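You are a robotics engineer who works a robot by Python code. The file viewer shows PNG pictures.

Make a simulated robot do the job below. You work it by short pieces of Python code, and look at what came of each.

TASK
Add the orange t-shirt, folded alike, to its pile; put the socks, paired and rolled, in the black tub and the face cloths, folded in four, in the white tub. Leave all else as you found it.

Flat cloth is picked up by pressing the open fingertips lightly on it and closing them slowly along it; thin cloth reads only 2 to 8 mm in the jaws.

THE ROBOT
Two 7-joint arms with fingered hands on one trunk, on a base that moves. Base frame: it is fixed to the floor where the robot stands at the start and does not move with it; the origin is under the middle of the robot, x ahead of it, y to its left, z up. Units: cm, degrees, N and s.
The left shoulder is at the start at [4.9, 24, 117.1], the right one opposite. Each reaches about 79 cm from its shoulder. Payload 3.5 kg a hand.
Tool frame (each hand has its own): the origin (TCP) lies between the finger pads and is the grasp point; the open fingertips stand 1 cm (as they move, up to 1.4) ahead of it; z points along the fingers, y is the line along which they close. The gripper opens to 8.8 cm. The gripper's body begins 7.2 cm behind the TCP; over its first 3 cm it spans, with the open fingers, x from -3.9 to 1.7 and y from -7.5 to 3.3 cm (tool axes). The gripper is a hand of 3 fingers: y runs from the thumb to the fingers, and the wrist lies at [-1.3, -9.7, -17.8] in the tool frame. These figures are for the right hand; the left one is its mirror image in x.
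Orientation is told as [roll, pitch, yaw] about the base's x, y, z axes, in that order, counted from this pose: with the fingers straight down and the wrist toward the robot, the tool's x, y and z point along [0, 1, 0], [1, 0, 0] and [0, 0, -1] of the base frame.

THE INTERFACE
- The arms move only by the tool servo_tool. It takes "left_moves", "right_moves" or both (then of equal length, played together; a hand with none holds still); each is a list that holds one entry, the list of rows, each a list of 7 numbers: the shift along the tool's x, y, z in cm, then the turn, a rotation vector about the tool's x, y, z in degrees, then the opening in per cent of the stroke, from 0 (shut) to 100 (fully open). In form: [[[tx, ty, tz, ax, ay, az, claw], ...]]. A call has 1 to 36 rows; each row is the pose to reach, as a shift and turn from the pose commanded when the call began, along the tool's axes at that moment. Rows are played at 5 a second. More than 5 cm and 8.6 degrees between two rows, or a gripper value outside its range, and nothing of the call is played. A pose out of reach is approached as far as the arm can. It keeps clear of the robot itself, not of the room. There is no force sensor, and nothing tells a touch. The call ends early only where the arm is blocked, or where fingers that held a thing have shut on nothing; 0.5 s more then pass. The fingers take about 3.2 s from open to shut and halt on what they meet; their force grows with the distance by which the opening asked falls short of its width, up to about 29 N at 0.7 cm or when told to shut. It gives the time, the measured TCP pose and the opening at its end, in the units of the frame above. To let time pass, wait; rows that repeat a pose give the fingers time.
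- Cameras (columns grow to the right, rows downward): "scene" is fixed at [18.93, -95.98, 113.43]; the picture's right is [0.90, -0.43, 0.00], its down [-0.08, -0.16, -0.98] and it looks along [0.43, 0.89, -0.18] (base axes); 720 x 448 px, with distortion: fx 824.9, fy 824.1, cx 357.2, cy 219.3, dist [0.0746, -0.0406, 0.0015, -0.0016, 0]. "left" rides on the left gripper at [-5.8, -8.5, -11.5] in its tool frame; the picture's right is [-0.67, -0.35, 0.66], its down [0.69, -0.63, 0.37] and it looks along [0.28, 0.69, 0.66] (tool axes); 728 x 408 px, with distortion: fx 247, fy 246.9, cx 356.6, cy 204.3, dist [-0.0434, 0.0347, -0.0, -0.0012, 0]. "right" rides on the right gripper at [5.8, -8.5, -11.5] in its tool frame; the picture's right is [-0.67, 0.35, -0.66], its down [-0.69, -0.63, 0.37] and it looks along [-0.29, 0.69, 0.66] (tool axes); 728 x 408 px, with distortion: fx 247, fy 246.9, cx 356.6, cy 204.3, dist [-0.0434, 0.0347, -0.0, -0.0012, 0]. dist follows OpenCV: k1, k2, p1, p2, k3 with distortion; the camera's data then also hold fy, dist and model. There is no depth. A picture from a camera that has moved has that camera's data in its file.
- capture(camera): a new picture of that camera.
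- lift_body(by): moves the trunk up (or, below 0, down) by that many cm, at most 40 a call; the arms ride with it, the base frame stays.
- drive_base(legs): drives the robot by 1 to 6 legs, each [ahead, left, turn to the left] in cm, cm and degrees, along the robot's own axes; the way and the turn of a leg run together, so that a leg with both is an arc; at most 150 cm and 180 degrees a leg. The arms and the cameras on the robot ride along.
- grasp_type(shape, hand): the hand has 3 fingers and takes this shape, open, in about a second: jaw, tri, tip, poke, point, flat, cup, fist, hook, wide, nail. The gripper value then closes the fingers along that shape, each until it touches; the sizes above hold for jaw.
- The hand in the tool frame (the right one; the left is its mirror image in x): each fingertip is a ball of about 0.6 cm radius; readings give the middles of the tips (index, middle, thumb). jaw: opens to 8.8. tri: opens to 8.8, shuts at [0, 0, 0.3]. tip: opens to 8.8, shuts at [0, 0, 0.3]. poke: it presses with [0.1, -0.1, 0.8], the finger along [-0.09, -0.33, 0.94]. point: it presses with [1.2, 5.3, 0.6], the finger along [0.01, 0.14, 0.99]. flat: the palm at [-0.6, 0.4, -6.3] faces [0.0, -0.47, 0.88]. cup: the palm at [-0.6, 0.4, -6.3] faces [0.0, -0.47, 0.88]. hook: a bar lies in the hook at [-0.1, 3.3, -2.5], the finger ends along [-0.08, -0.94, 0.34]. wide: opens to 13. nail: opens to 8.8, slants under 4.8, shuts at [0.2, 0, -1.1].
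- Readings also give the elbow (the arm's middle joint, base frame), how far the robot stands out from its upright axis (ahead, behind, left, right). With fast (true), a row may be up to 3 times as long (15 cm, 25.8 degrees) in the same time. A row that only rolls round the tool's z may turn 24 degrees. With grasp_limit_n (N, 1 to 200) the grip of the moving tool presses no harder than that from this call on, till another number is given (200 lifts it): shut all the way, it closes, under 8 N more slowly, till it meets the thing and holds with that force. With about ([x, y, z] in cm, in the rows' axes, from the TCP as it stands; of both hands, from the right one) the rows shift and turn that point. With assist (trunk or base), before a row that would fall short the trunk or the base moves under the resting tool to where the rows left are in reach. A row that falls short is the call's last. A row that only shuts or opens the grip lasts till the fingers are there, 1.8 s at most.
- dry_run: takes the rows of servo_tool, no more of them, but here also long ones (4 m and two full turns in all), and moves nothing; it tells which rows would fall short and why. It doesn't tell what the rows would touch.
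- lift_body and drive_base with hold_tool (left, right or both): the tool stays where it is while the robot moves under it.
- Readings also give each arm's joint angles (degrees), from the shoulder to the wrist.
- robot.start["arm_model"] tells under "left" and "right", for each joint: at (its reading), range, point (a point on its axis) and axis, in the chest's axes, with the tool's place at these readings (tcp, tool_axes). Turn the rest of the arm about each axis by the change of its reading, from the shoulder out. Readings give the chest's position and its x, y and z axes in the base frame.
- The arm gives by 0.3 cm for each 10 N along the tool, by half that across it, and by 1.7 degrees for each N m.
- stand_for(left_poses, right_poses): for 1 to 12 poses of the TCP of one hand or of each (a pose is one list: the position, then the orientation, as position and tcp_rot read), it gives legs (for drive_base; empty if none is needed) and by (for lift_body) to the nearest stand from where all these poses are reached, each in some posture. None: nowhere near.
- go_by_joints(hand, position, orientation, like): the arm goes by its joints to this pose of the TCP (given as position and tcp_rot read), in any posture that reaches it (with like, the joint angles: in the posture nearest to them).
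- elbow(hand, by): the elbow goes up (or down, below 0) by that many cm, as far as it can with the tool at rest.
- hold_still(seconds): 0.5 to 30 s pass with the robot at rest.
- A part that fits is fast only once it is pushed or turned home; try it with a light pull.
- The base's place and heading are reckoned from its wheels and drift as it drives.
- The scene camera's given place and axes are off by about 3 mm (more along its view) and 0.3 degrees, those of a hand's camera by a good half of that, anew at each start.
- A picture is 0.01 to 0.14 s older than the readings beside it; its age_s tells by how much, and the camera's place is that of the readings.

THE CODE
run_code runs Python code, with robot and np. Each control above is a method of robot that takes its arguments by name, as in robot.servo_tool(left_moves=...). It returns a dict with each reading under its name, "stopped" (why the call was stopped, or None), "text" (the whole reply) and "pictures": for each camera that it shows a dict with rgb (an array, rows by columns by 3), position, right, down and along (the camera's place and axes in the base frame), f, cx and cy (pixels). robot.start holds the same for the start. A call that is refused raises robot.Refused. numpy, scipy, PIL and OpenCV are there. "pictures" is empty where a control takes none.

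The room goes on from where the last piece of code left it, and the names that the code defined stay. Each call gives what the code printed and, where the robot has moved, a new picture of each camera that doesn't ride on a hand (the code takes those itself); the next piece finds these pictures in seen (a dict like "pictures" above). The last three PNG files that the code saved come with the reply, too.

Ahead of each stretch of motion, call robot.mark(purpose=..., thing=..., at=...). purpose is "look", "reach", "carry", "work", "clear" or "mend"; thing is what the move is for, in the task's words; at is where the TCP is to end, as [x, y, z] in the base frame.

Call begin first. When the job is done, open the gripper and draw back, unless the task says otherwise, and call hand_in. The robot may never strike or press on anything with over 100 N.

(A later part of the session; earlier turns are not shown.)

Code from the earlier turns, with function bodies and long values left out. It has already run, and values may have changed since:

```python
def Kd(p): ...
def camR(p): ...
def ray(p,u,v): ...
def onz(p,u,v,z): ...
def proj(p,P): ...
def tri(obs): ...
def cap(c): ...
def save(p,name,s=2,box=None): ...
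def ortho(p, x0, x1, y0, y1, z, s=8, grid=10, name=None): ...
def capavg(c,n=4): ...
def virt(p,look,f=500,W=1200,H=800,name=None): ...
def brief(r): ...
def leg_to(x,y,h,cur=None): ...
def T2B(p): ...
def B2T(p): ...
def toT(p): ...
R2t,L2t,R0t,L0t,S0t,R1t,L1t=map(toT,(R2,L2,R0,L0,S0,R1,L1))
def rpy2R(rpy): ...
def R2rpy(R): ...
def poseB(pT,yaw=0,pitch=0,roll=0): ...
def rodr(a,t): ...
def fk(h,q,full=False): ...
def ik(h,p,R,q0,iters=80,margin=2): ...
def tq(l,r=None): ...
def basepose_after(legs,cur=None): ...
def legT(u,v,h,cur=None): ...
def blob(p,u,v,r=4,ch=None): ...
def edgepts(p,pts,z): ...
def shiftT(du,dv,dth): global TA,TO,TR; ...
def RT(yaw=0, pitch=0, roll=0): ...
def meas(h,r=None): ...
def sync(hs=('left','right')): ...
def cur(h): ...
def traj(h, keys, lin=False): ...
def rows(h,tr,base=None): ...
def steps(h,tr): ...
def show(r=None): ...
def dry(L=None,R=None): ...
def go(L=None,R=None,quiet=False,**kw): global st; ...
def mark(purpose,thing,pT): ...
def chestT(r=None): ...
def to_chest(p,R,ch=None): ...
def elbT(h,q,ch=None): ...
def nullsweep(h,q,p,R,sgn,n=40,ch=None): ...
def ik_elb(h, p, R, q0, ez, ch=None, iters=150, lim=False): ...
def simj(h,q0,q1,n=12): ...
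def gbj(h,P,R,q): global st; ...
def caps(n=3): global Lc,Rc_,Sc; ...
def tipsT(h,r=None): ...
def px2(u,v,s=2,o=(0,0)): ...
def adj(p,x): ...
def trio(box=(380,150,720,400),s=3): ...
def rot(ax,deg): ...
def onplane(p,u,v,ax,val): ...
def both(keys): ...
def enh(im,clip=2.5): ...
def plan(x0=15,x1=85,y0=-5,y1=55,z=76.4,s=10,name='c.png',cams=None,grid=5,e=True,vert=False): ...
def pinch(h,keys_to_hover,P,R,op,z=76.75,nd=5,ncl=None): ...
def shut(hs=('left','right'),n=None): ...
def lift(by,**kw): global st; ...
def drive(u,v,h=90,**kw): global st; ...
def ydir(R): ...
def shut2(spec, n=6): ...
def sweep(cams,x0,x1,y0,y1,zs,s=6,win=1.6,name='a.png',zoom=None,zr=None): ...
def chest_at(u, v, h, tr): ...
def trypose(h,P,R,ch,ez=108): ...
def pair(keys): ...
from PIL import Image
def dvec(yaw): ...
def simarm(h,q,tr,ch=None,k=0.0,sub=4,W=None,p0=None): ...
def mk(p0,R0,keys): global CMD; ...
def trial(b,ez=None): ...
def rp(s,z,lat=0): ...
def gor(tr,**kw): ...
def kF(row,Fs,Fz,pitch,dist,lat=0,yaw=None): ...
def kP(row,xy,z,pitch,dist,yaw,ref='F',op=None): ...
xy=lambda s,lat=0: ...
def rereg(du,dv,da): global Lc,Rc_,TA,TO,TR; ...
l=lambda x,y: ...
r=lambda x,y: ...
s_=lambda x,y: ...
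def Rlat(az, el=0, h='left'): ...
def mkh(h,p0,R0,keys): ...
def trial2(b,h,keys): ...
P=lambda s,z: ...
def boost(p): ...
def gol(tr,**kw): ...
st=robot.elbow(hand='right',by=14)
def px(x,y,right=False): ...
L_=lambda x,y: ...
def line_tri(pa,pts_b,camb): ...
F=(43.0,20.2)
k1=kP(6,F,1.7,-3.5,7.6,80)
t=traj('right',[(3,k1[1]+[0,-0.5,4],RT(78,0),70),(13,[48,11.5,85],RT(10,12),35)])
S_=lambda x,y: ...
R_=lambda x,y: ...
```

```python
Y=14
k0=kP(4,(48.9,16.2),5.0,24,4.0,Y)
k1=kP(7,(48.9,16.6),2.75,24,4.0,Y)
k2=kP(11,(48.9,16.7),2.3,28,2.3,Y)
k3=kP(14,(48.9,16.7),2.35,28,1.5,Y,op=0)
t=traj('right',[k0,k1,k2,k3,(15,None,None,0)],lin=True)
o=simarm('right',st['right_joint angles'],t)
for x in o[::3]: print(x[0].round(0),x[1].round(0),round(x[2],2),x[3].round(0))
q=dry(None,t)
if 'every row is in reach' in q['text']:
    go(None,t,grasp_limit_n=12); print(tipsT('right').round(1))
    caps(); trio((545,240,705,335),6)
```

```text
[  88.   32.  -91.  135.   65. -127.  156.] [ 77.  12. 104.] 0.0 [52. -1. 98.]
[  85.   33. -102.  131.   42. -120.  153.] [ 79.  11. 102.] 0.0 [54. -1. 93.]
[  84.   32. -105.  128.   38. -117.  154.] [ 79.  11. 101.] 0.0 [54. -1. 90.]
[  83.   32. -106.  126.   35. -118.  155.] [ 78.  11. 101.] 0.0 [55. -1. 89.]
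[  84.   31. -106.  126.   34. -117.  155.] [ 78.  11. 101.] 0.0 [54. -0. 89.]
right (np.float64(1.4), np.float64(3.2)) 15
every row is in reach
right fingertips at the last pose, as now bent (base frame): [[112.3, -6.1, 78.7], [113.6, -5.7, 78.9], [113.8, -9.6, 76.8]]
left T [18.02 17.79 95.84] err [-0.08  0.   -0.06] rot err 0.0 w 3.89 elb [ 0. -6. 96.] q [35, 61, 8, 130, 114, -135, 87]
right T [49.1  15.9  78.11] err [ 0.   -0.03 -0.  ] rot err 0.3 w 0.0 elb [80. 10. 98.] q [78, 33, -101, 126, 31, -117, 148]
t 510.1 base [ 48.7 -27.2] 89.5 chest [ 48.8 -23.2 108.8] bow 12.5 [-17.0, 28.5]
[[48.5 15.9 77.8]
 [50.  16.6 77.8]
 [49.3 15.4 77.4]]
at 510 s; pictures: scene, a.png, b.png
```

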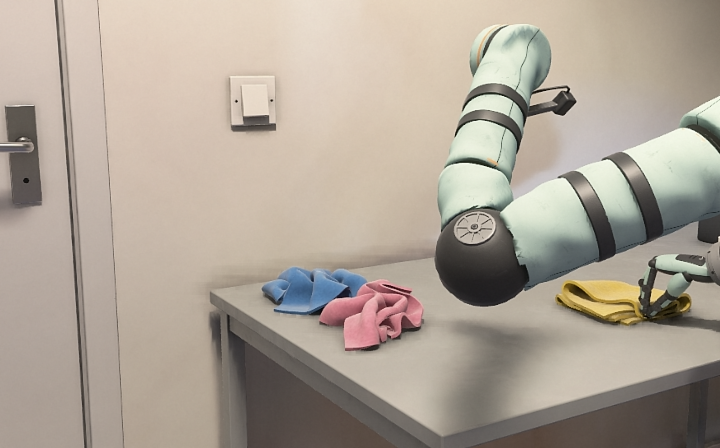

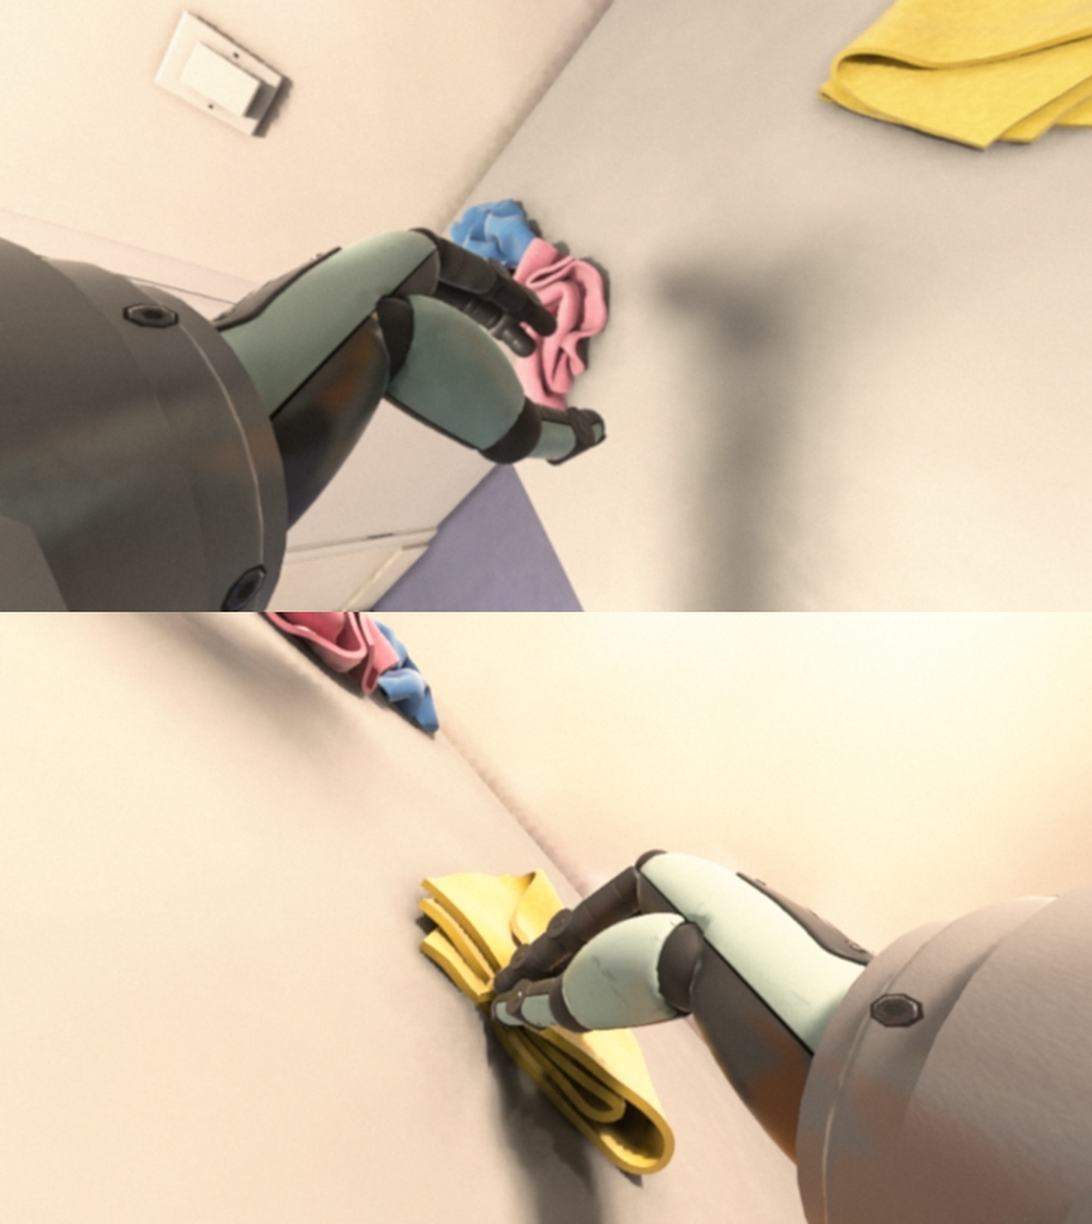

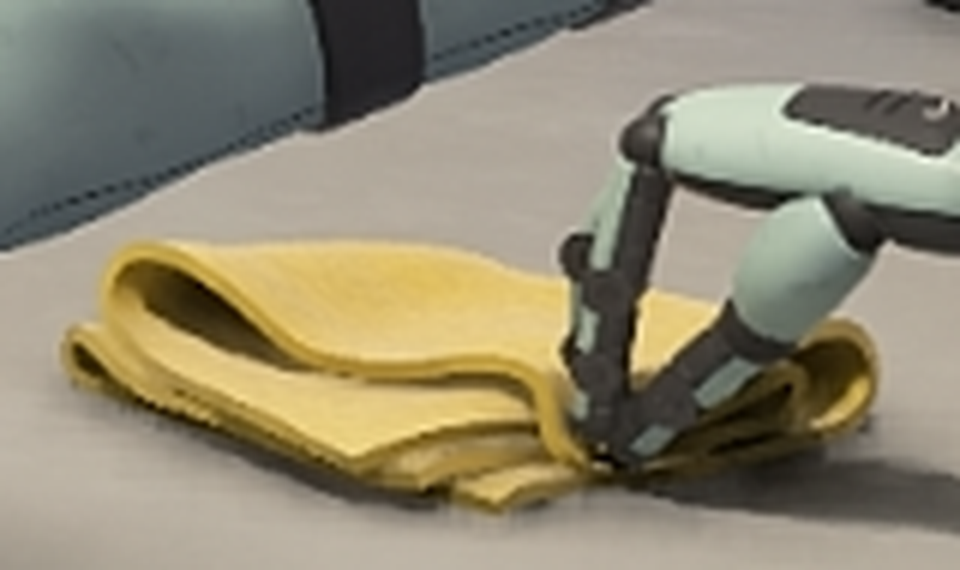

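```python
t=traj('right',[(3,[49.2,15.2,80.3],RT(14,30),12),(7,[49.6,12.6,81.0],RT(14,34),34)])
gor(t)
caps(6); save(Sc,'a.png',8,(550,270,700,335)); save(Rc_,'b.png',6,(250,140,410,330))
```

```text
steps (np.float64(0.9), np.float64(1.0)) lowest elbow [80.  8. 96.] max err 0.00 qend [  72.   32.  -99.  133.   29. -132.  151.]
left T [18.01 17.8  95.83] err [-0.09  0.01 -0.07] rot err 0.1 w 3.89 elb [ 0. -6. 96.] q [35, 61, 8, 130, 113, -135, 87]
right T [49.61 12.61 80.98] err [ 0.01  0.01 -0.02] rot err 0.4 w 2.83 elb [81.  8. 95.] q [70, 33, -98, 134, 26, -130, 148]
t 512.1 base [ 48.7 -27.2] 89.5 chest [ 48.8 -23.2 108.9] bow 12.5 [-17.0, 28.5]
at 512 s; pictures: scene, a.png, b.png
```

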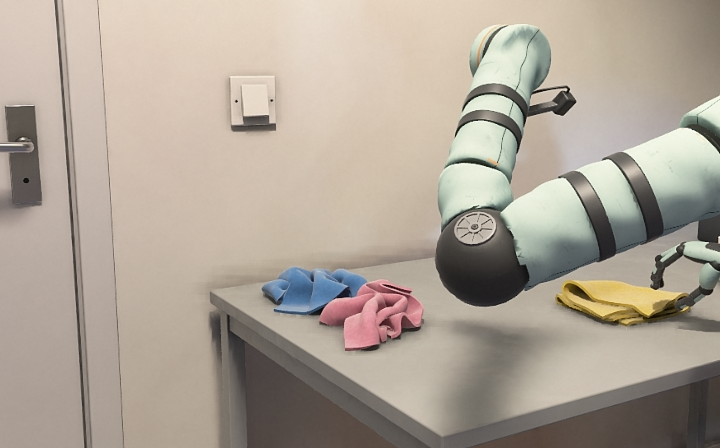

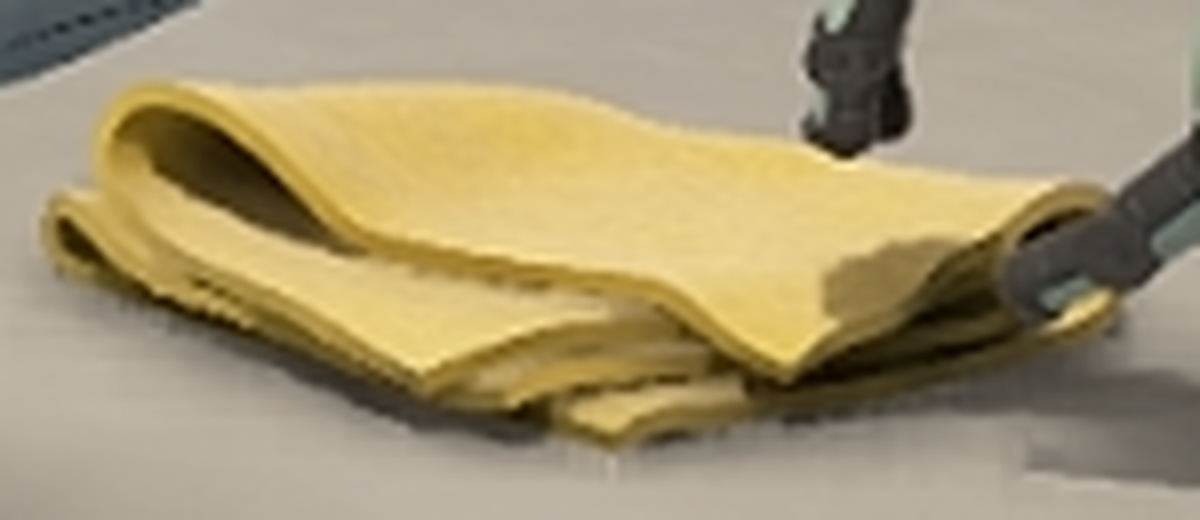

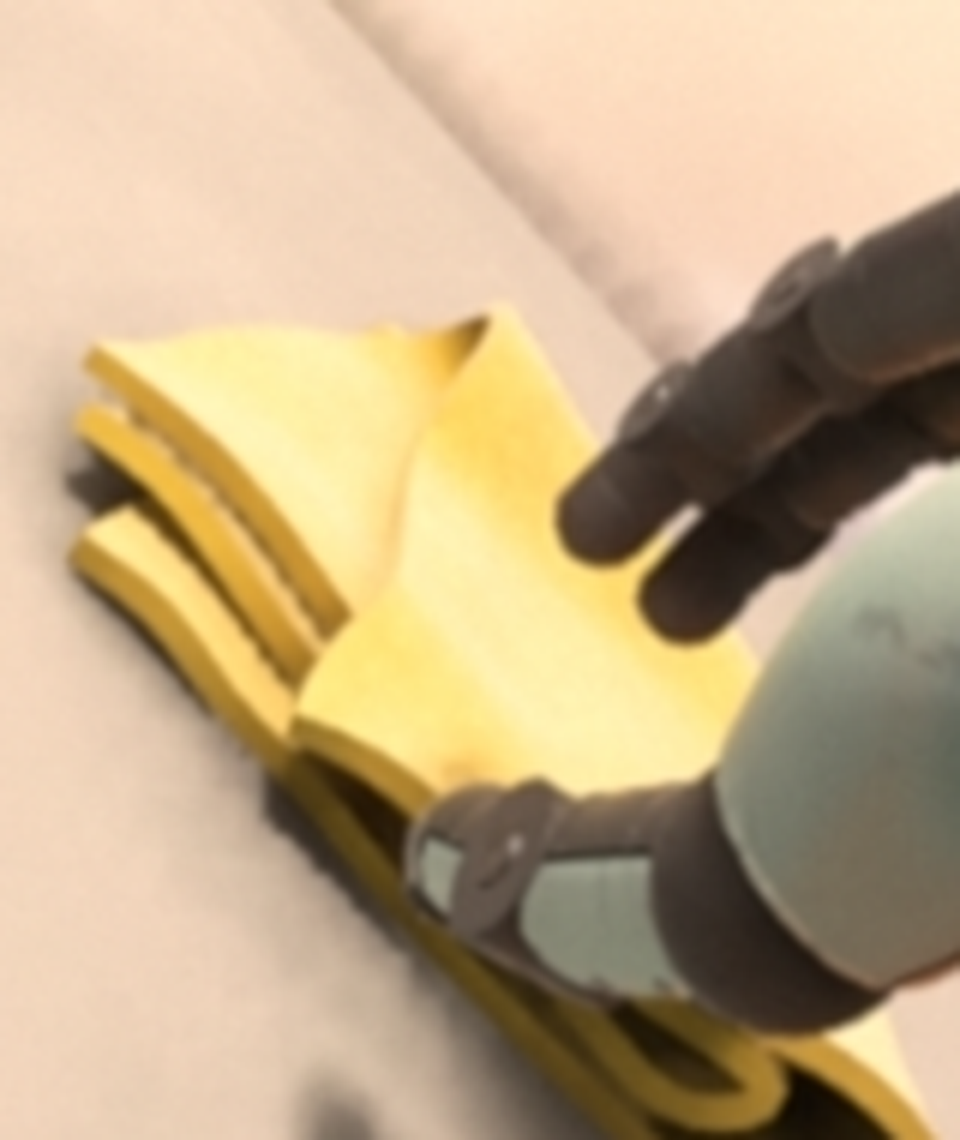

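```python
S_=lambda x,y:(Sc,550+x/8,270+y/8); R_=lambda x,y:(Rc_,250+x/6,140+y/6)
print('D',tri([S_(790,372),R_(293,728)]))
print('A',tri([S_(615,440),R_(72,555)]))
print('D edge',line_tri(R_(410,805),[(790,372),(830,345),(880,322),(930,280)],S_))
st=robot.elbow(hand='right',by=6); sync(['right']); show()
Y=16
k0=kP(4,(49.2,12.6),0.78,30,4.2,Y,'T')
k1=kP(7,(48.8,14.6),0.75,30,4.2,Y,'T')
k2=kP(10,(48.8,15.3),1.9,30,4.2,Y,'T')
t=traj('right',[k0,k1,k2],lin=True)
gor(t); print(tipsT('right').round(1))
caps(6); save(Sc,'a.png',8,(550,260,700,335)); save(Rc_,'b.png',6,(250,140,410,330))
```

```text
D (array([48.40685971, 14.3064424 , 77.35964412]), array([0.02, 0.02]))
A (array([45.00971382, 15.26902237, 76.29715753]), array([0.02, 0.02]))
D edge (array([50. , 14.3, 77.8]), np.float64(0.0))
left T [17.98 17.82 95.85] err [-0.12  0.02 -0.05] rot err 0.0 w 3.89 elb [ 0. -6. 96.] q [35, 61, 8, 130, 114, -135, 87]
right T [49.64 12.63 80.97] err [0. 0. 0.] rot err 0.0 w 2.86 elb [ 77.  11. 101.] q [86, 29, -110, 134, 42, -139, 171]
t 513.0 base [ 48.7 -27.2] 89.5 chest [ 48.8 -23.1 108.8] bow 12.5 [-17.0, 28.5]
steps (np.float64(0.9), np.float64(1.1)) lowest elbow [ 76.  12. 102.] max err 0.00 qend [  97.   27. -116.  125.   38. -115.  166.]
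left T [18.03 17.8  95.85] err [-0.07  0.01 -0.05] rot err 0.0 w 3.89 elb [ 0. -6. 96.] q [35, 61, 8, 130, 113, -135, 87]
right T [48.34 16.85 79.06] err [-0.   -0.05  0.  ] rot err 0.4 w 3.05 elb [ 79.  11. 100.] q [82, 32, -103, 126, 30, -115, 149]
t 515.3 base [ 48.7 -27.2] 89.5 chest [ 48.8 -23.2 108.9] bow 12.5 [-17.0, 28.5]
[[47.3 18.6 79.8]
 [48.7 18.9 79.9]
 [48.9 15.2 77.8]]
at 515 s; pictures: scene, a.png, b.png
```

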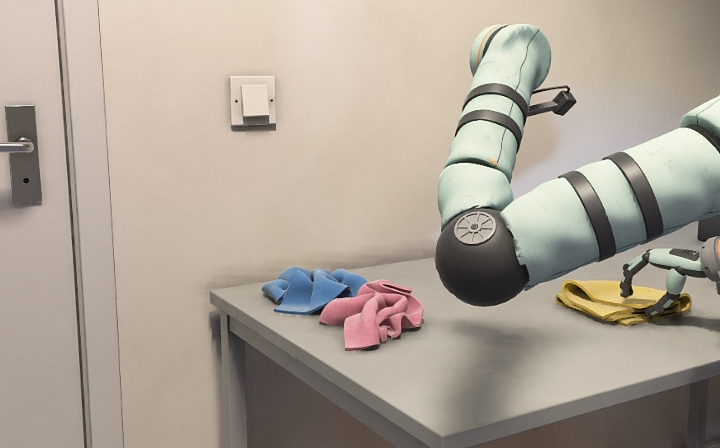

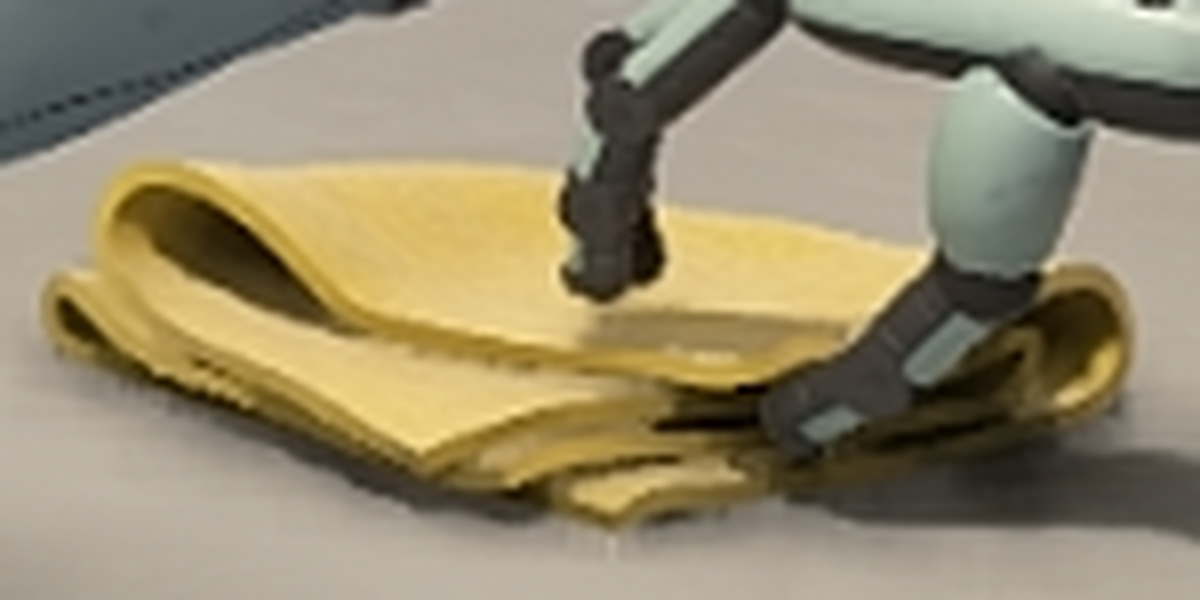

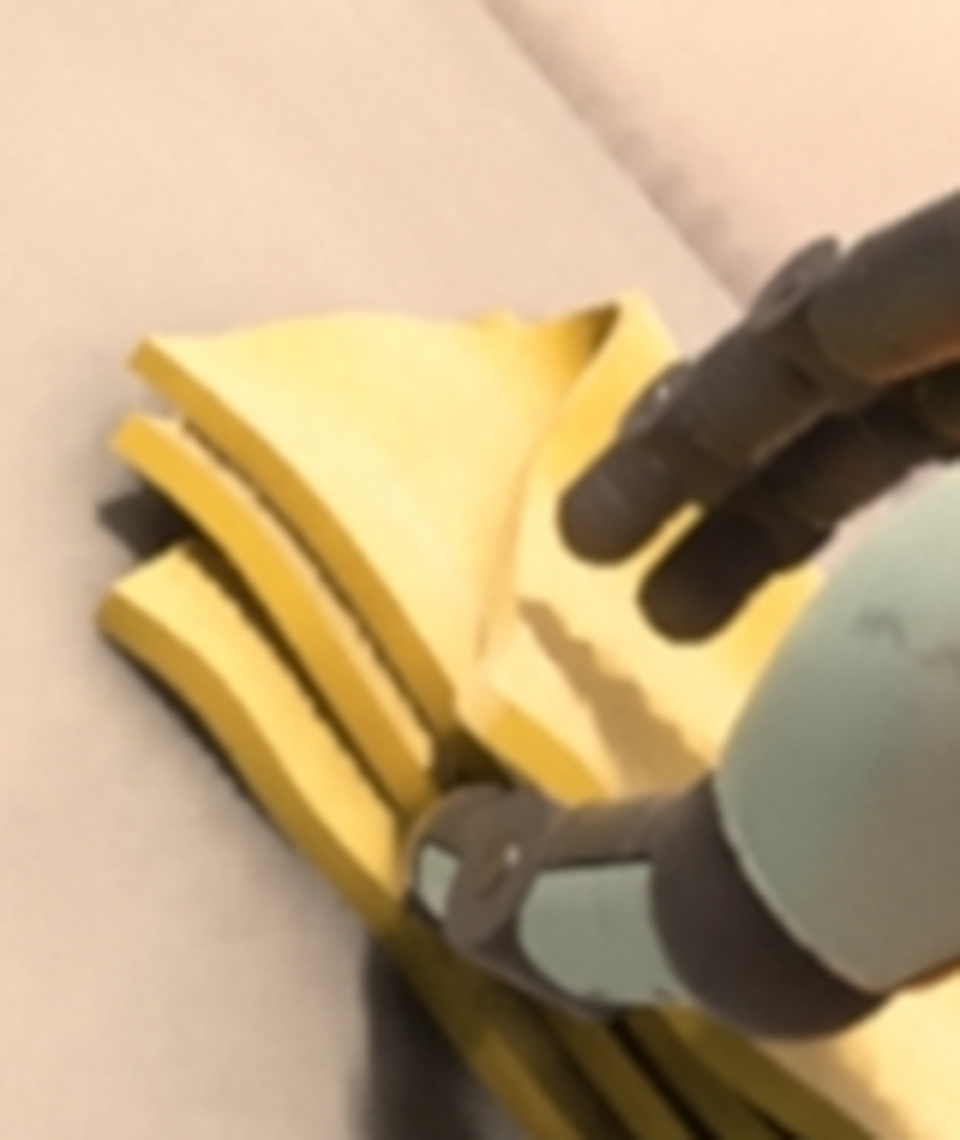

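```python
k0=kP(2,(49.3,16.1),2.6,30,4.2,Y,'T')
k1=kP(6,(49.3,16.3),2.7,30,1.9,Y,'T')
k2=kP(8,(49.3,16.3),2.7,30,1.5,Y,'T',op=0)
t=traj('right',[k0,k1,k2,(9,None,None,0)],lin=True)
gor(t,grasp_limit_n=10); print(tipsT('right').round(1))
caps(6); save(Sc,'a.png',8,(550,260,700,335)); save(Rc_,'b.png',6,(250,140,410,330))
```

```text
steps (np.float64(0.6), np.float64(0.0)) lowest elbow [ 80.  11. 101.] max err 0.00 qend [  82.   34. -104.  126.   28. -113.  149.]
left T [18.02 17.8  95.84] err [-0.08  0.01 -0.06] rot err 0.1 w 3.89 elb [ 0. -6. 96.] q [35, 61, 8, 130, 113, -135, 87]
right T [49.19 16.78 79.21] err [0.02 0.   0.03] rot err 0.4 w 0.0 elb [ 80.  10. 100.] q [82, 34, -103, 127, 28, -115, 149]
t 517.5 base [ 48.7 -27.2] 89.5 chest [ 48.8 -23.2 108.9] bow 12.5 [-17.0, 28.5]
[[48.5 17.3 79.1]
 [49.9 17.5 79.1]
 [49.2 16.2 78.5]]
at 518 s; pictures: scene, a.png, b.png
```

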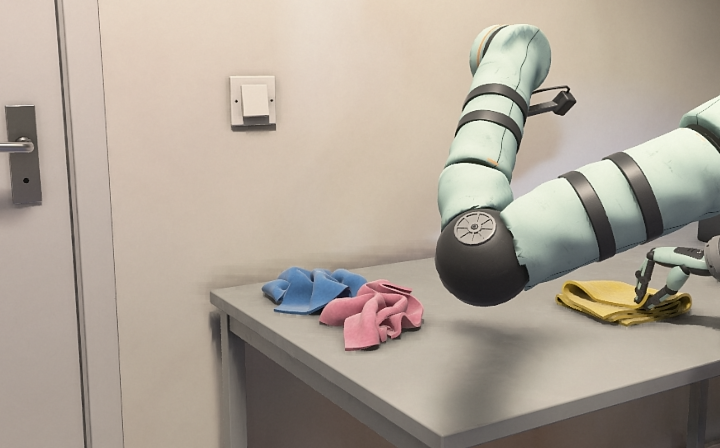

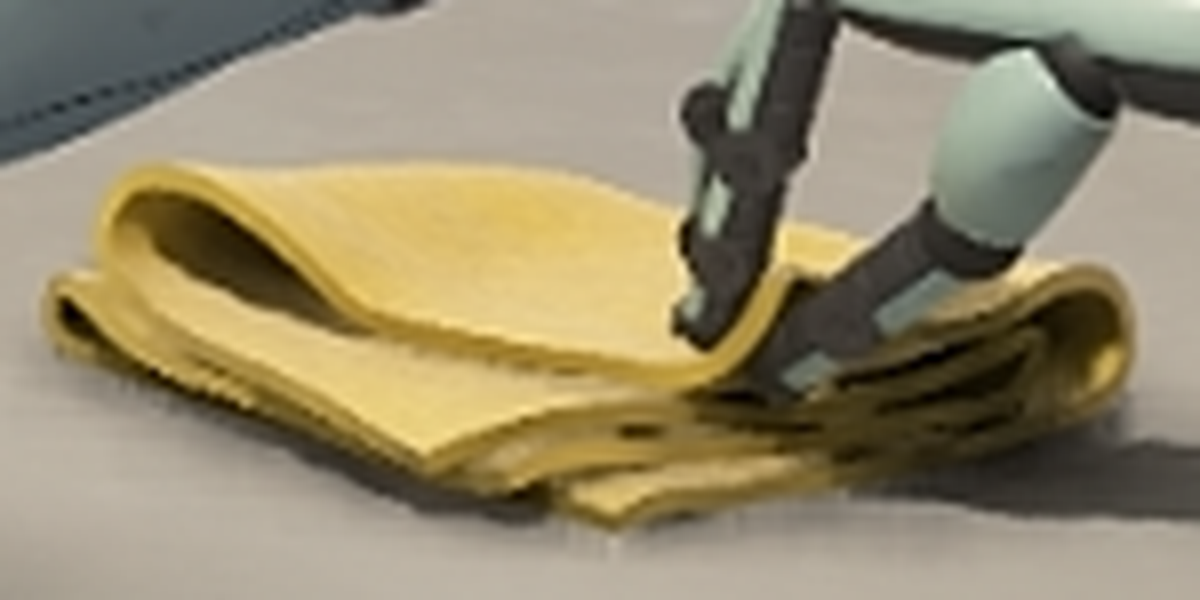

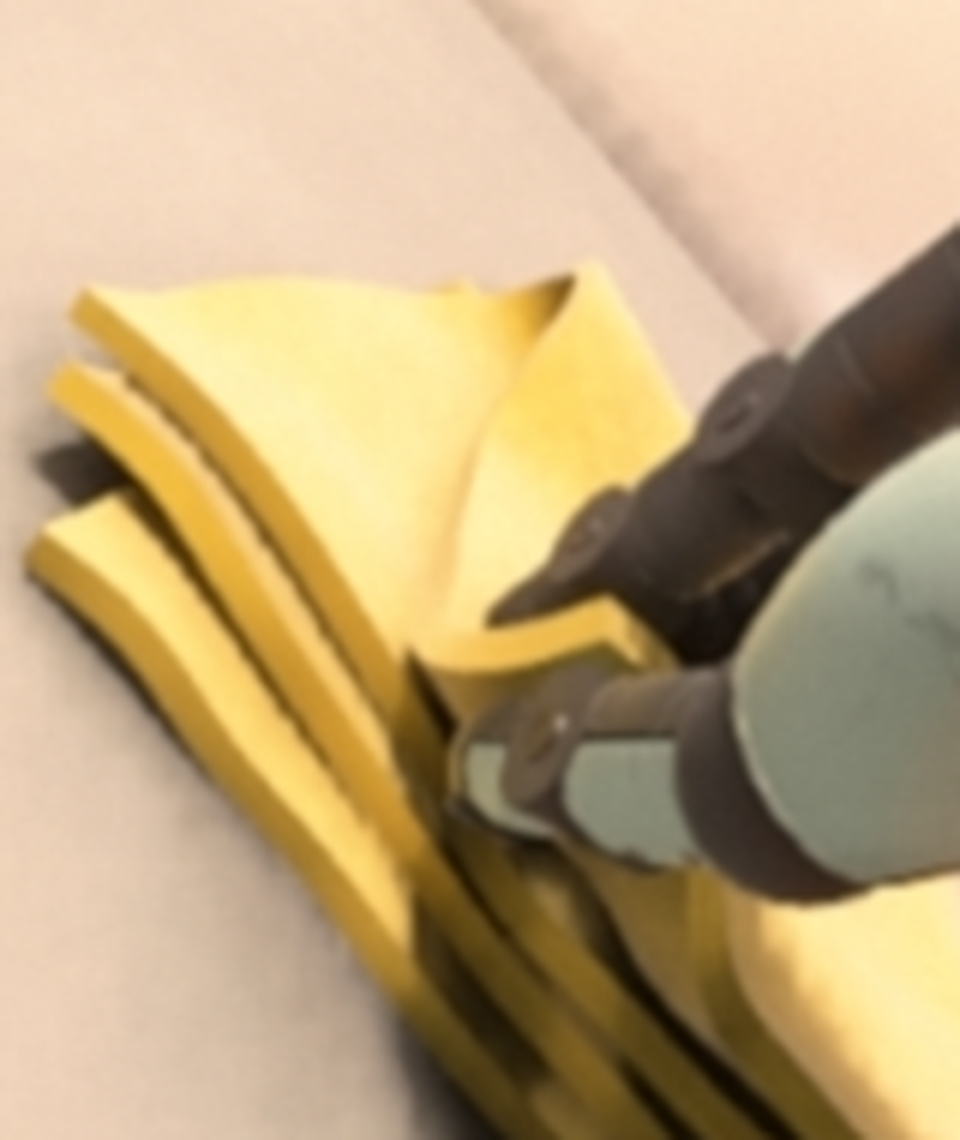

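```python
t=traj('right',[(3,[48.3,17.2,81.3],RT(16,28),0),(7,[45.3,17.8,81.0],RT(16,26),0),(10,[44.1,18.0,79.2],RT(16,26),0)])
gor(t)
caps(6); save(Sc,'a.png',8,(540,260,690,335)); save(Rc_,'b.png',5,(250,140,460,380))
```

```text
steps (np.float64(1.0), np.float64(0.7)) lowest elbow [ 75.  11. 101.] max err 0.00 qend [  85.   26.  -99.  118.   36. -109.  145.]
left T [18.02 17.8  95.84] err [-0.08  0.01 -0.06] rot err 0.1 w 3.89 elb [ 0. -6. 96.] q [35, 61, 8, 130, 113, -135, 87]
right T [44.14 17.95 79.18] err [ 0.04 -0.05 -0.02] rot err 0.3 w 0.0 elb [ 75.  11. 100.] q [84, 26, -98, 118, 37, -111, 145]
t 520.2 base [ 48.7 -27.2] 89.5 chest [ 48.8 -23.2 108.9] bow 12.5 [-17.0, 28.5]
at 520 s; pictures: scene, a.png, b.png
```

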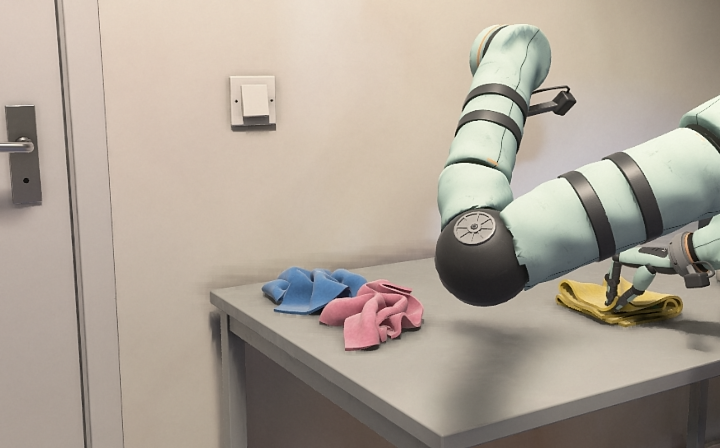

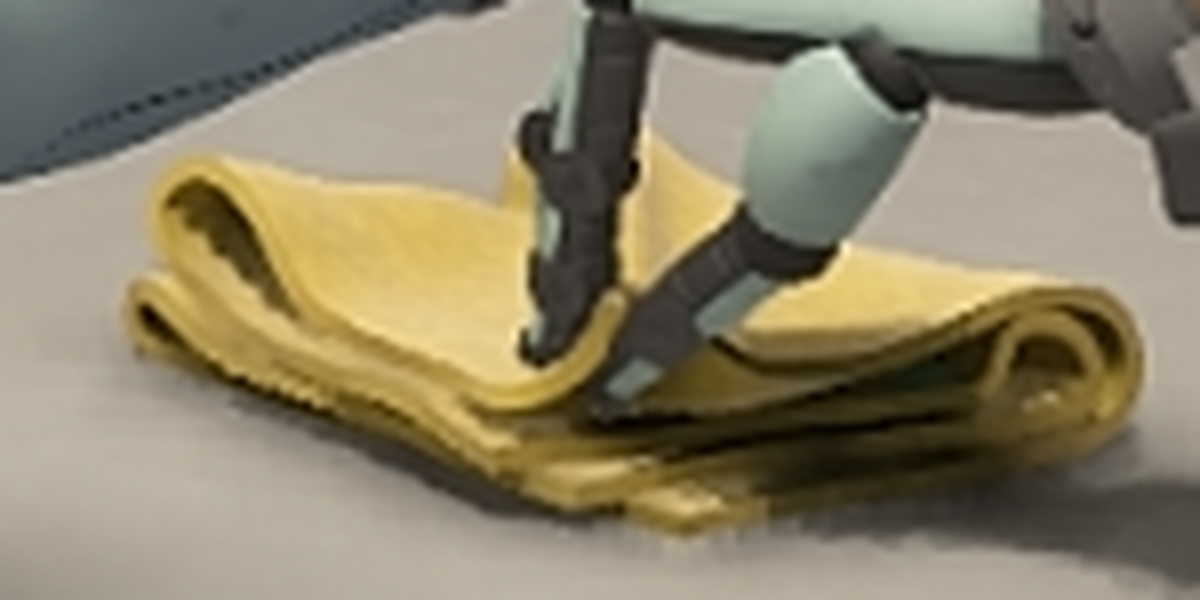

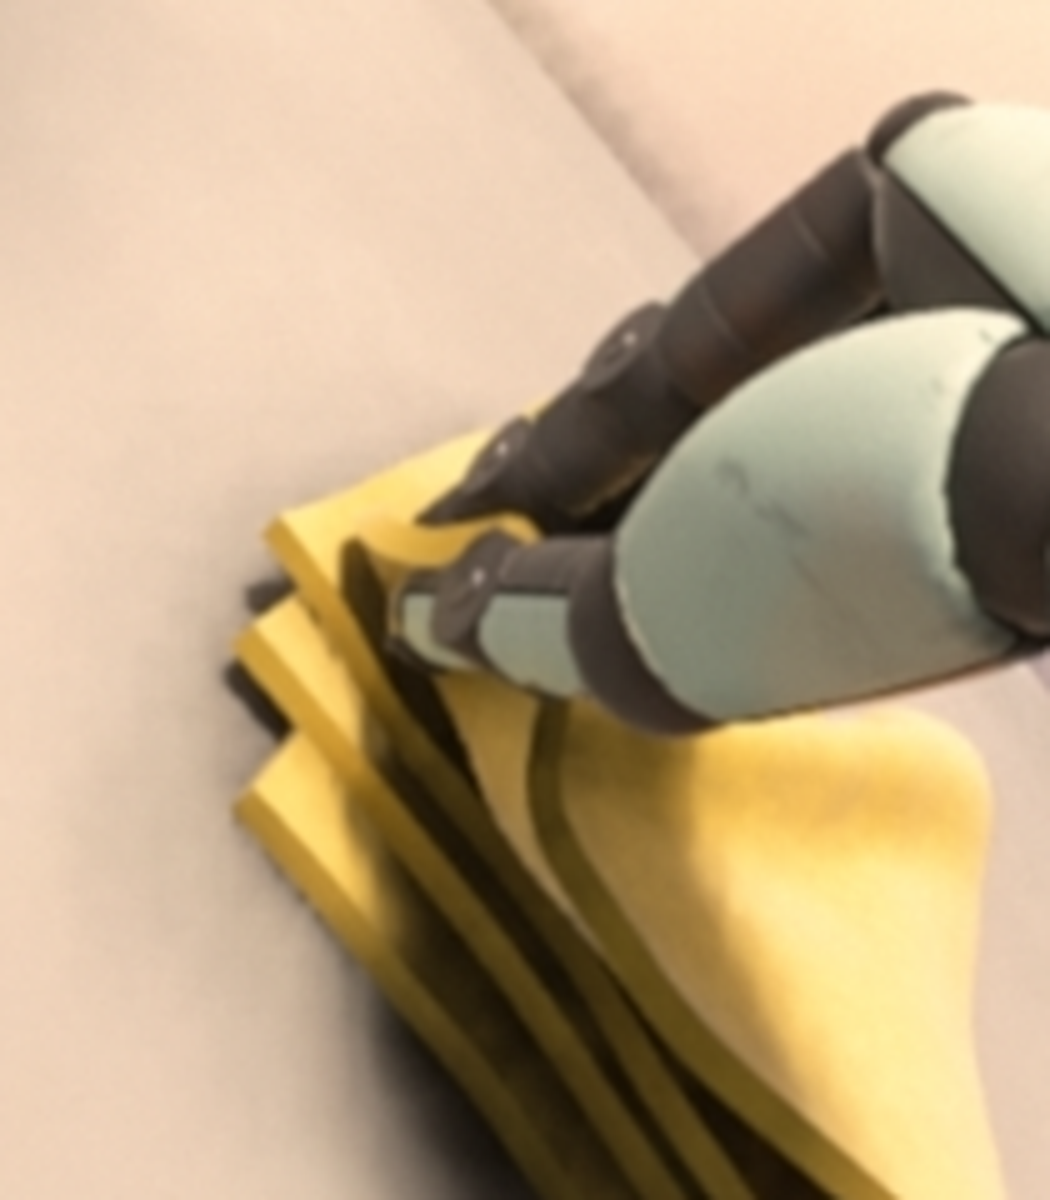

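```python
t=traj('right',[(3,[44.3,16.9,79.1],RT(16,26),0),(6,[44.4,16.2,79.4],RT(16,26),24),(9,[45.2,13.5,81.2],RT(16,22),40),(14,[49.5,13.5,86],RT(22,12),50)])
gor(t)
caps(6); save(Sc,'a.png',8,(540,250,700,335)); save(Rc_,'b.png',5,(220,130,460,380)); plan(30,70,5,40,77.6,s=13)
```

```text
steps (np.float64(1.6), np.float64(2.3)) lowest elbow [76. 11. 99.] max err 0.00 qend [  90.   43.  -88.  138.   58. -104.  132.]
left T [18.04 17.78 95.86] err [-0.06 -0.01 -0.04] rot err 0.0 w 3.89 elb [ 0. -6. 96.] q [35, 61, 8, 130, 113, -135, 87]
right T [49.49 13.42 86.02] err [-0.01 -0.08  0.02] rot err 0.4 w 4.26 elb [ 82.  11. 107.] q [91, 42, -87, 138, 59, -106, 133]
t 523.3 base [ 48.7 -27.2] 89.5 chest [ 48.9 -23.2 108.9] bow 12.5 [-17.0, 28.5]
at 523 s; pictures: scene, a.png, b.png, c.png
```

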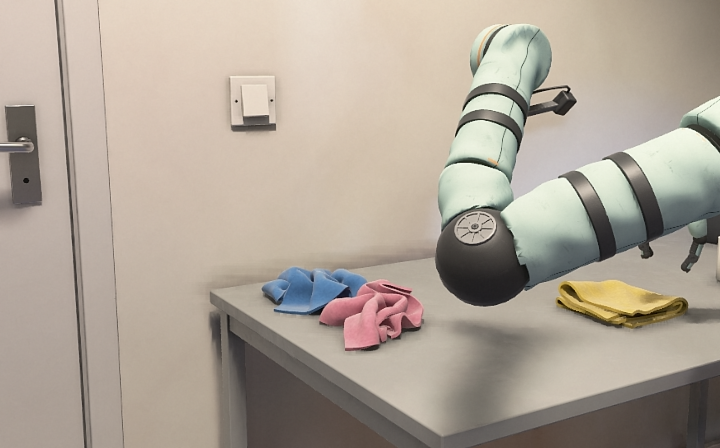

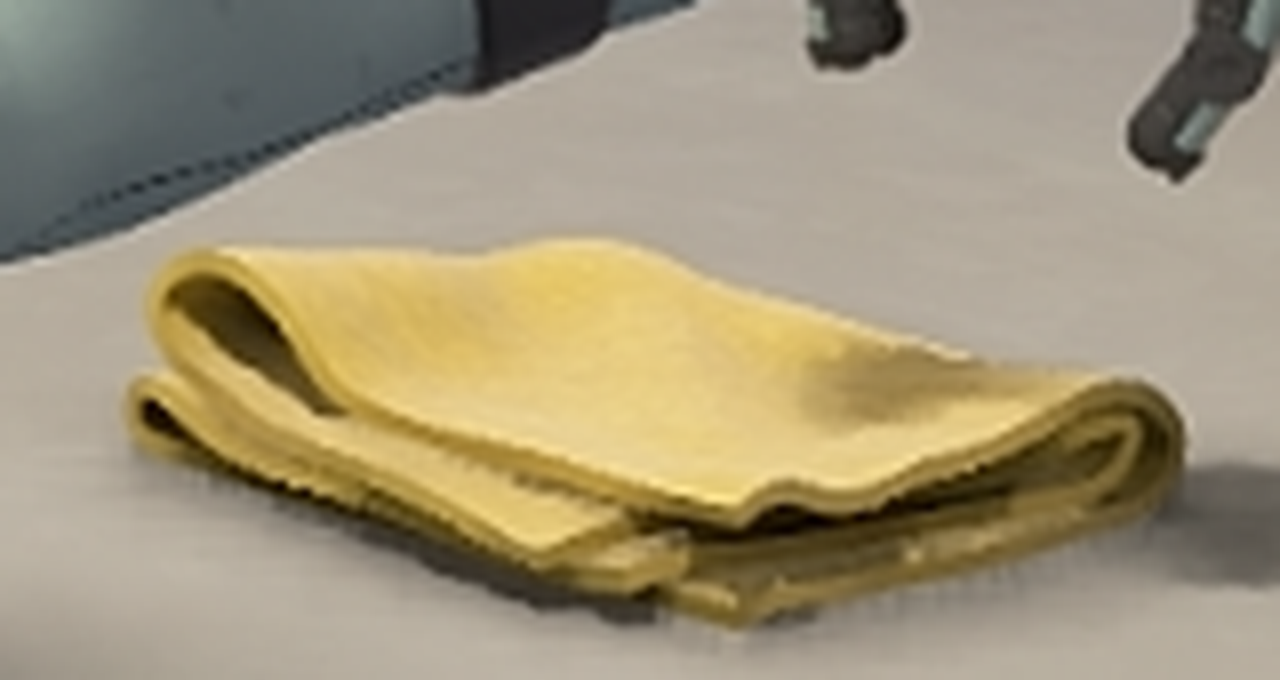

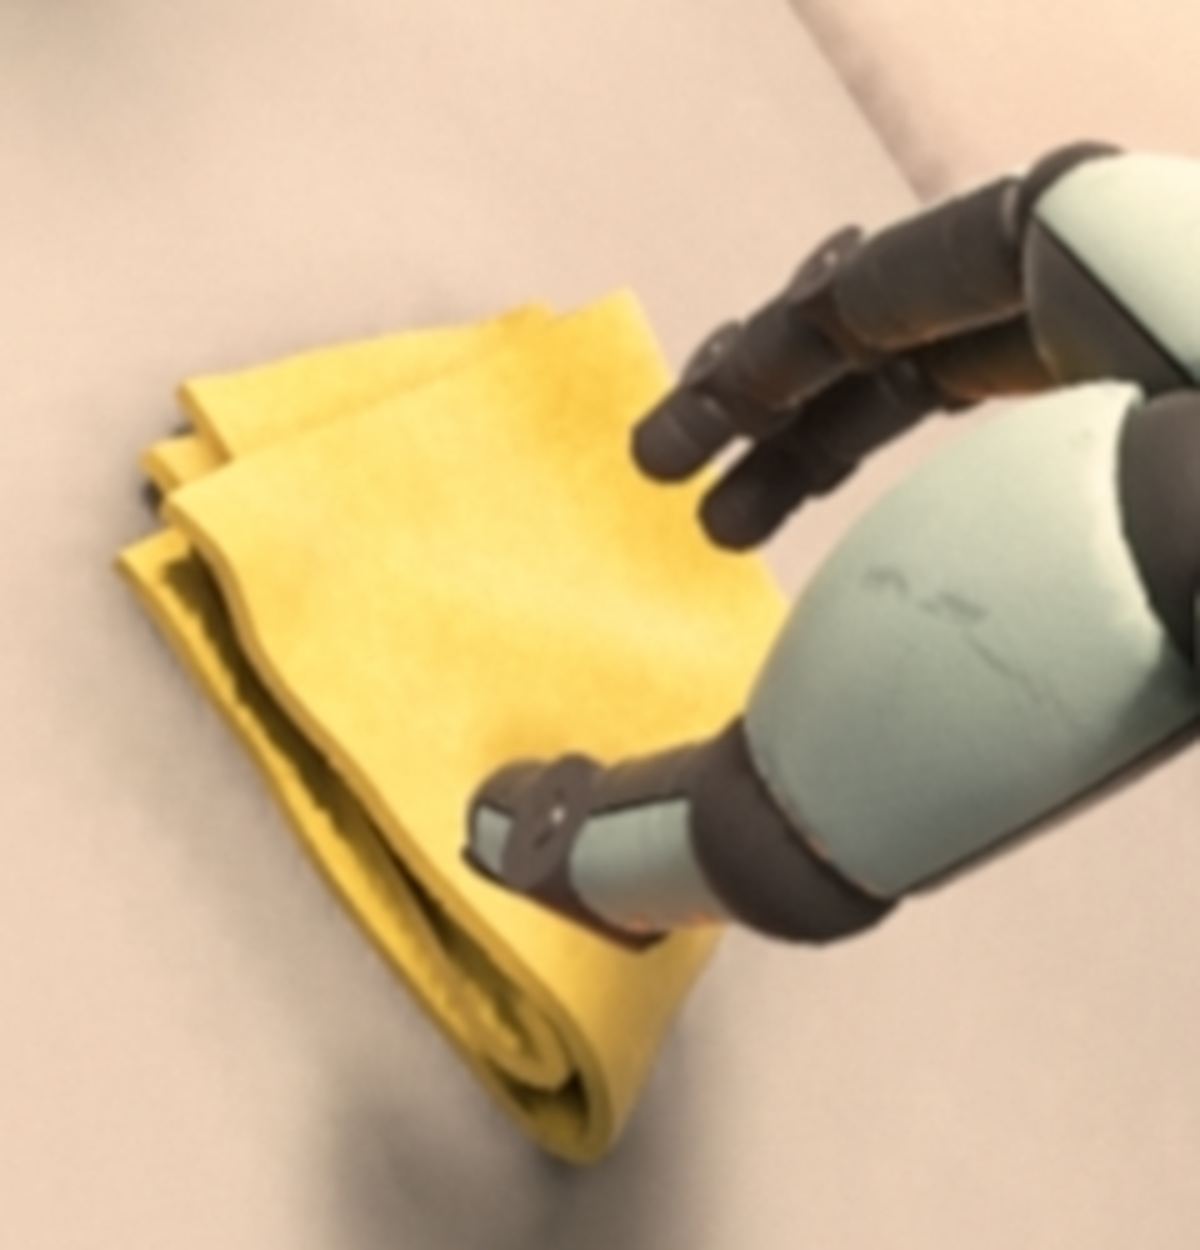

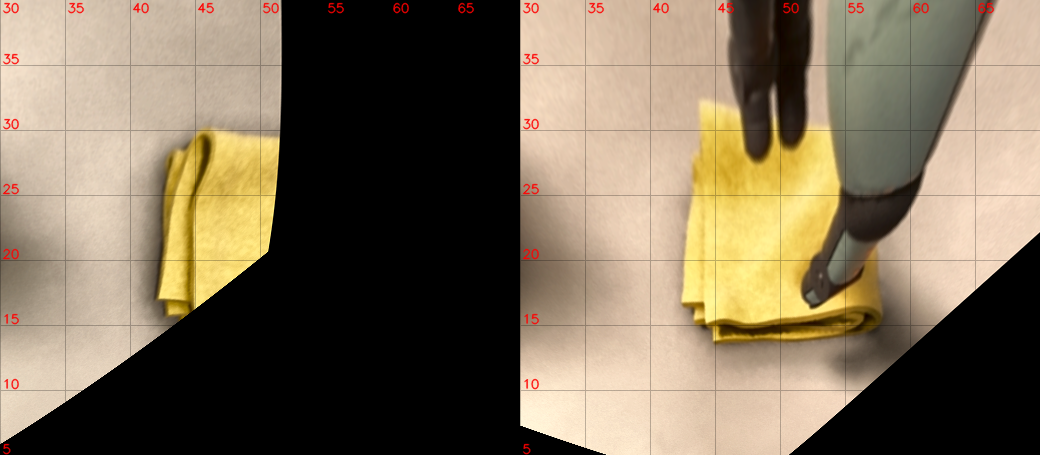

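```python
ims=[ortho(p,0,160,-130,10,0,s=3.3,grid=20) for p in (R0t,R1t)]
Image.fromarray(np.hstack(ims)).save('a.png')
Image.fromarray(np.vstack([R0t['rgb'],R1t['rgb']])).save('b.png')
```

```text
at 523 s; pictures: a.png, b.png
```

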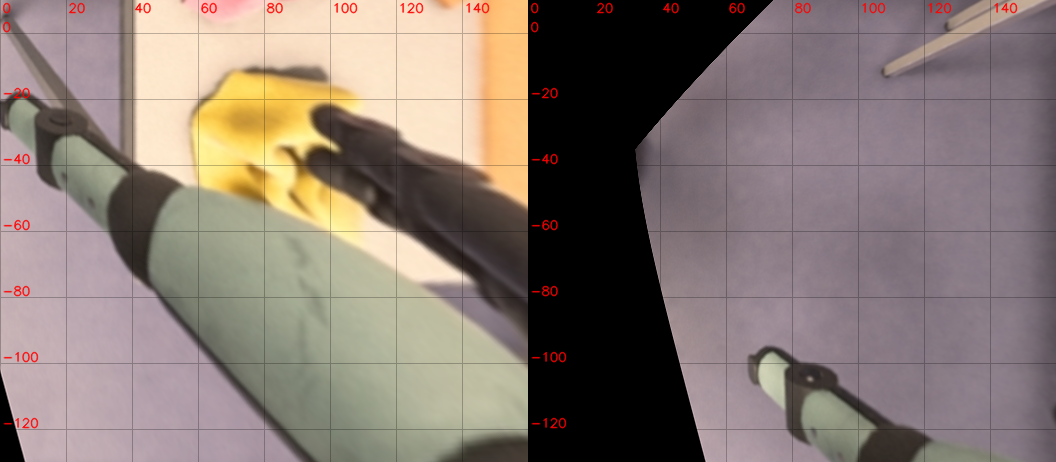

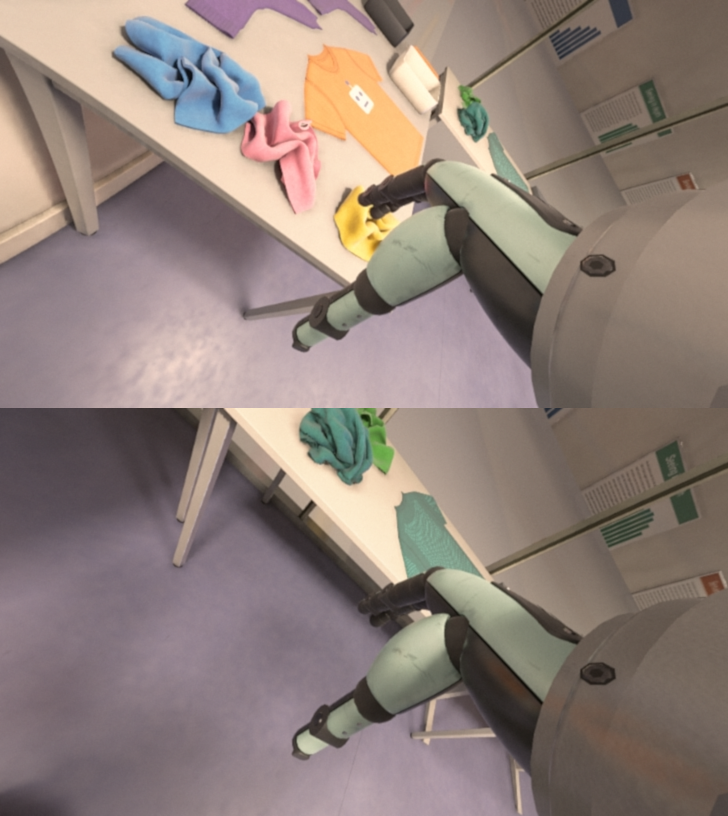

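```python
S_=lambda x,y:(Sc,540+x/8,250+y/8); R_=lambda x,y:(Rc_,220+x/5,130+y/5)
print('D',tri([S_(740,520),R_(168,508)]))
print('C',tri([S_(535,562),R_(180,392)]))
print('B',tri([S_(630,582),R_(143,462)]))
print('A',tri([S_(742,618),R_(118,562)]))
print('A mid',onz(*R_(330,890),76.0).round(1),'D mid',onz(*R_(360,800),77.8).round(1),'loop',onz(*R_(610,1130),77.3).round(1))
keys=[(5,[50.5,1,78.2],RT(5,0),38),(12,[50.8,-1,77],RT(5,40),38),(18,[50.8,-1,77],RT(5,40),0),(24,[52,-1,88],RT(5,20),0),(32,[66,10,101],RT(5,5),0),(40,[90,22,101],RT(0,0),0),(44,[90,22,89],RT(0,0),0),(50,[90,12,80],RT(0,0),0)]
for b in ((48.7,-45.5,89.5,-8),(56,-42,89.5,-8)): trial2(b,'right',keys)
```

```text
D (array([44.73744913, 14.31081771, 78.24782599]), array([0.15, 0.15]))
C (array([42.52118058, 16.88934313, 77.04329339]), array([0.08, 0.08]))
B (array([43.47999217, 15.525019  , 76.87807631]), array([0.07, 0.07]))
A (array([44.90104099, 14.29229394, 76.38457938]), array([0.17, 0.17]))
A mid [51.6 14.9 76. ] D mid [50.5 15.  77.8] loop [57.9 16.1 77.3]
right (48.7, -45.5, 89.5, -8) [50. -5. 86.] (np.float64(17.1), np.float64(5.7))
   5 [86, 37, -88, 115, 65, -97, 130] elb [ 80.  -7. 104.] wr [53. -9. 96.] err 0.0
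   12 [71, 29, -103, 118, 24, -131, 159] elb [ 79. -11.  94.] wr [ 54. -20.  84.] err 0.0
   18 [71, 29, -103, 118, 24, -131, 159] elb [ 79. -11.  94.] wr [ 54. -20.  84.] err 0.0
   24 [82, 40, -79, 135, 64, -130, 146] elb [ 82.  -8. 102.] wr [ 55. -16. 101.] err 0.0
   32 [86, 67, -52, 116, 92, -98, 92] elb [ 93. -14. 111.] wr [ 68.  -1. 118.] err 0.0
   40 [82, 68, -43, 64, 99, -85, 36] elb [ 94. -15. 110.] wr [ 91.  12. 119.] err 0.0
   44 [69, 66, -45, 67, 89, -69, 34] elb [ 95. -16. 105.] wr [ 91.  12. 107.] err 0.0
   50 [47, 78, -44, 93, 76, -53, 48] elb [100. -24. 104.] wr [91.  2. 98.] err 0.0
right (56, -42, 89.5, -8) [57. -2. 86.] (np.float64(15.7), np.float64(5.7))
   5 [88, 23, -87, 110, 70, -108, 140] elb [ 80.  -3. 102.] wr [53. -9. 96.] err 0.0
   12 [75, 13, -104, 111, 42, -148, 172] elb [78. -7. 94.] wr [ 54. -20.  84.] err 0.0
   18 [75, 13, -104, 111, 42, -147, 172] elb [78. -7. 93.] wr [ 54. -20.  84.] err 0.0
   24 [79, 21, -75, 128, 77, -154, 160] elb [81. -5. 98.] wr [ 55. -16. 101.] err 0.0
   32 [75, 40, -31, 119, 99, -142, 114] elb [ 91.  -6. 101.] wr [ 68.  -1. 118.] err 0.0
   40 [66, 45, -2, 84, 82, -123, 56] elb [ 96.  -9. 100.] wr [ 91.  12. 119.] err 0.0
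   44 [52, 41, -2, 86, 68, -105, 46] elb [ 96. -13.  93.] wr [ 91.  12. 107.] err 0.0
   50 [27, 40, 1, 108, 63, -99, 48] elb [ 98. -23.  86.] wr [91.  2. 98.] err 0.0
at 523 s; pictures: none, as the robot has not moved
```

```python
t=traj('right',[(4,[50.5,18.6,82],RT(10,4),38),(8,[50.6,19.3,78.15],RT(6,0),38)])
mark('reach','face cloths',[50.6,19.3,78.15])
gor(t); print(tipsT('right').round(1))
mark('carry','face cloths',[50.6,0,78.15])
st=robot.drive_base(legs=[[-19.2,0,0]]); sync(); show(); print(st['stopped'])
caps(6); trio((480,200,720,448),4); plan(30,70,-15,25,77.0,s=13)
```

```text
steps (np.float64(2.1), np.float64(3.6)) lowest elbow [ 81.  11. 104.] max err 0.00 qend [ 86.  37. -89. 116.  64. -97. 130.]
left T [18.01 17.78 95.85] err [-0.09 -0.01 -0.05] rot err 0.0 w 3.89 elb [ 0. -6. 96.] q [35, 61, 8, 130, 113, -135, 87]
right T [50.61 19.3  78.3 ] err [0.01 0.   0.15] rot err 0.5 w 3.42 elb [ 81.  11. 104.] q [86, 38, -88, 117, 65, -98, 131]
t 525.2 base [ 48.7 -27.2] 89.5 chest [ 48.8 -23.2 108.9] bow 12.5 [-17.0, 28.5]
[[49.9 21.6 78. ]
 [51.2 21.6 78. ]
 [50.9 17.  78. ]]
left T [18.12 -1.35 95.82] err [0. 0. 0.] rot err 0.0 w 3.89 elb [  0. -25.  96.] q [35, 61, 8, 130, 113, -135, 87]
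right T [ 5.073e+01 -7.000e-02  7.819e+01] err [0. 0. 0.] rot err 0.0 w 2.16 elb [ 81.  -8. 104.] q [86, 38, -88, 117, 65, -98, 131]
t 529.5 base [ 48.9 -46.6] 89.4 chest [ 48.7 -42.5 108.9] bow 12.5 [-17.0, 28.5]
None
at 530 s; pictures: scene, a.png, b.png, c.png
```

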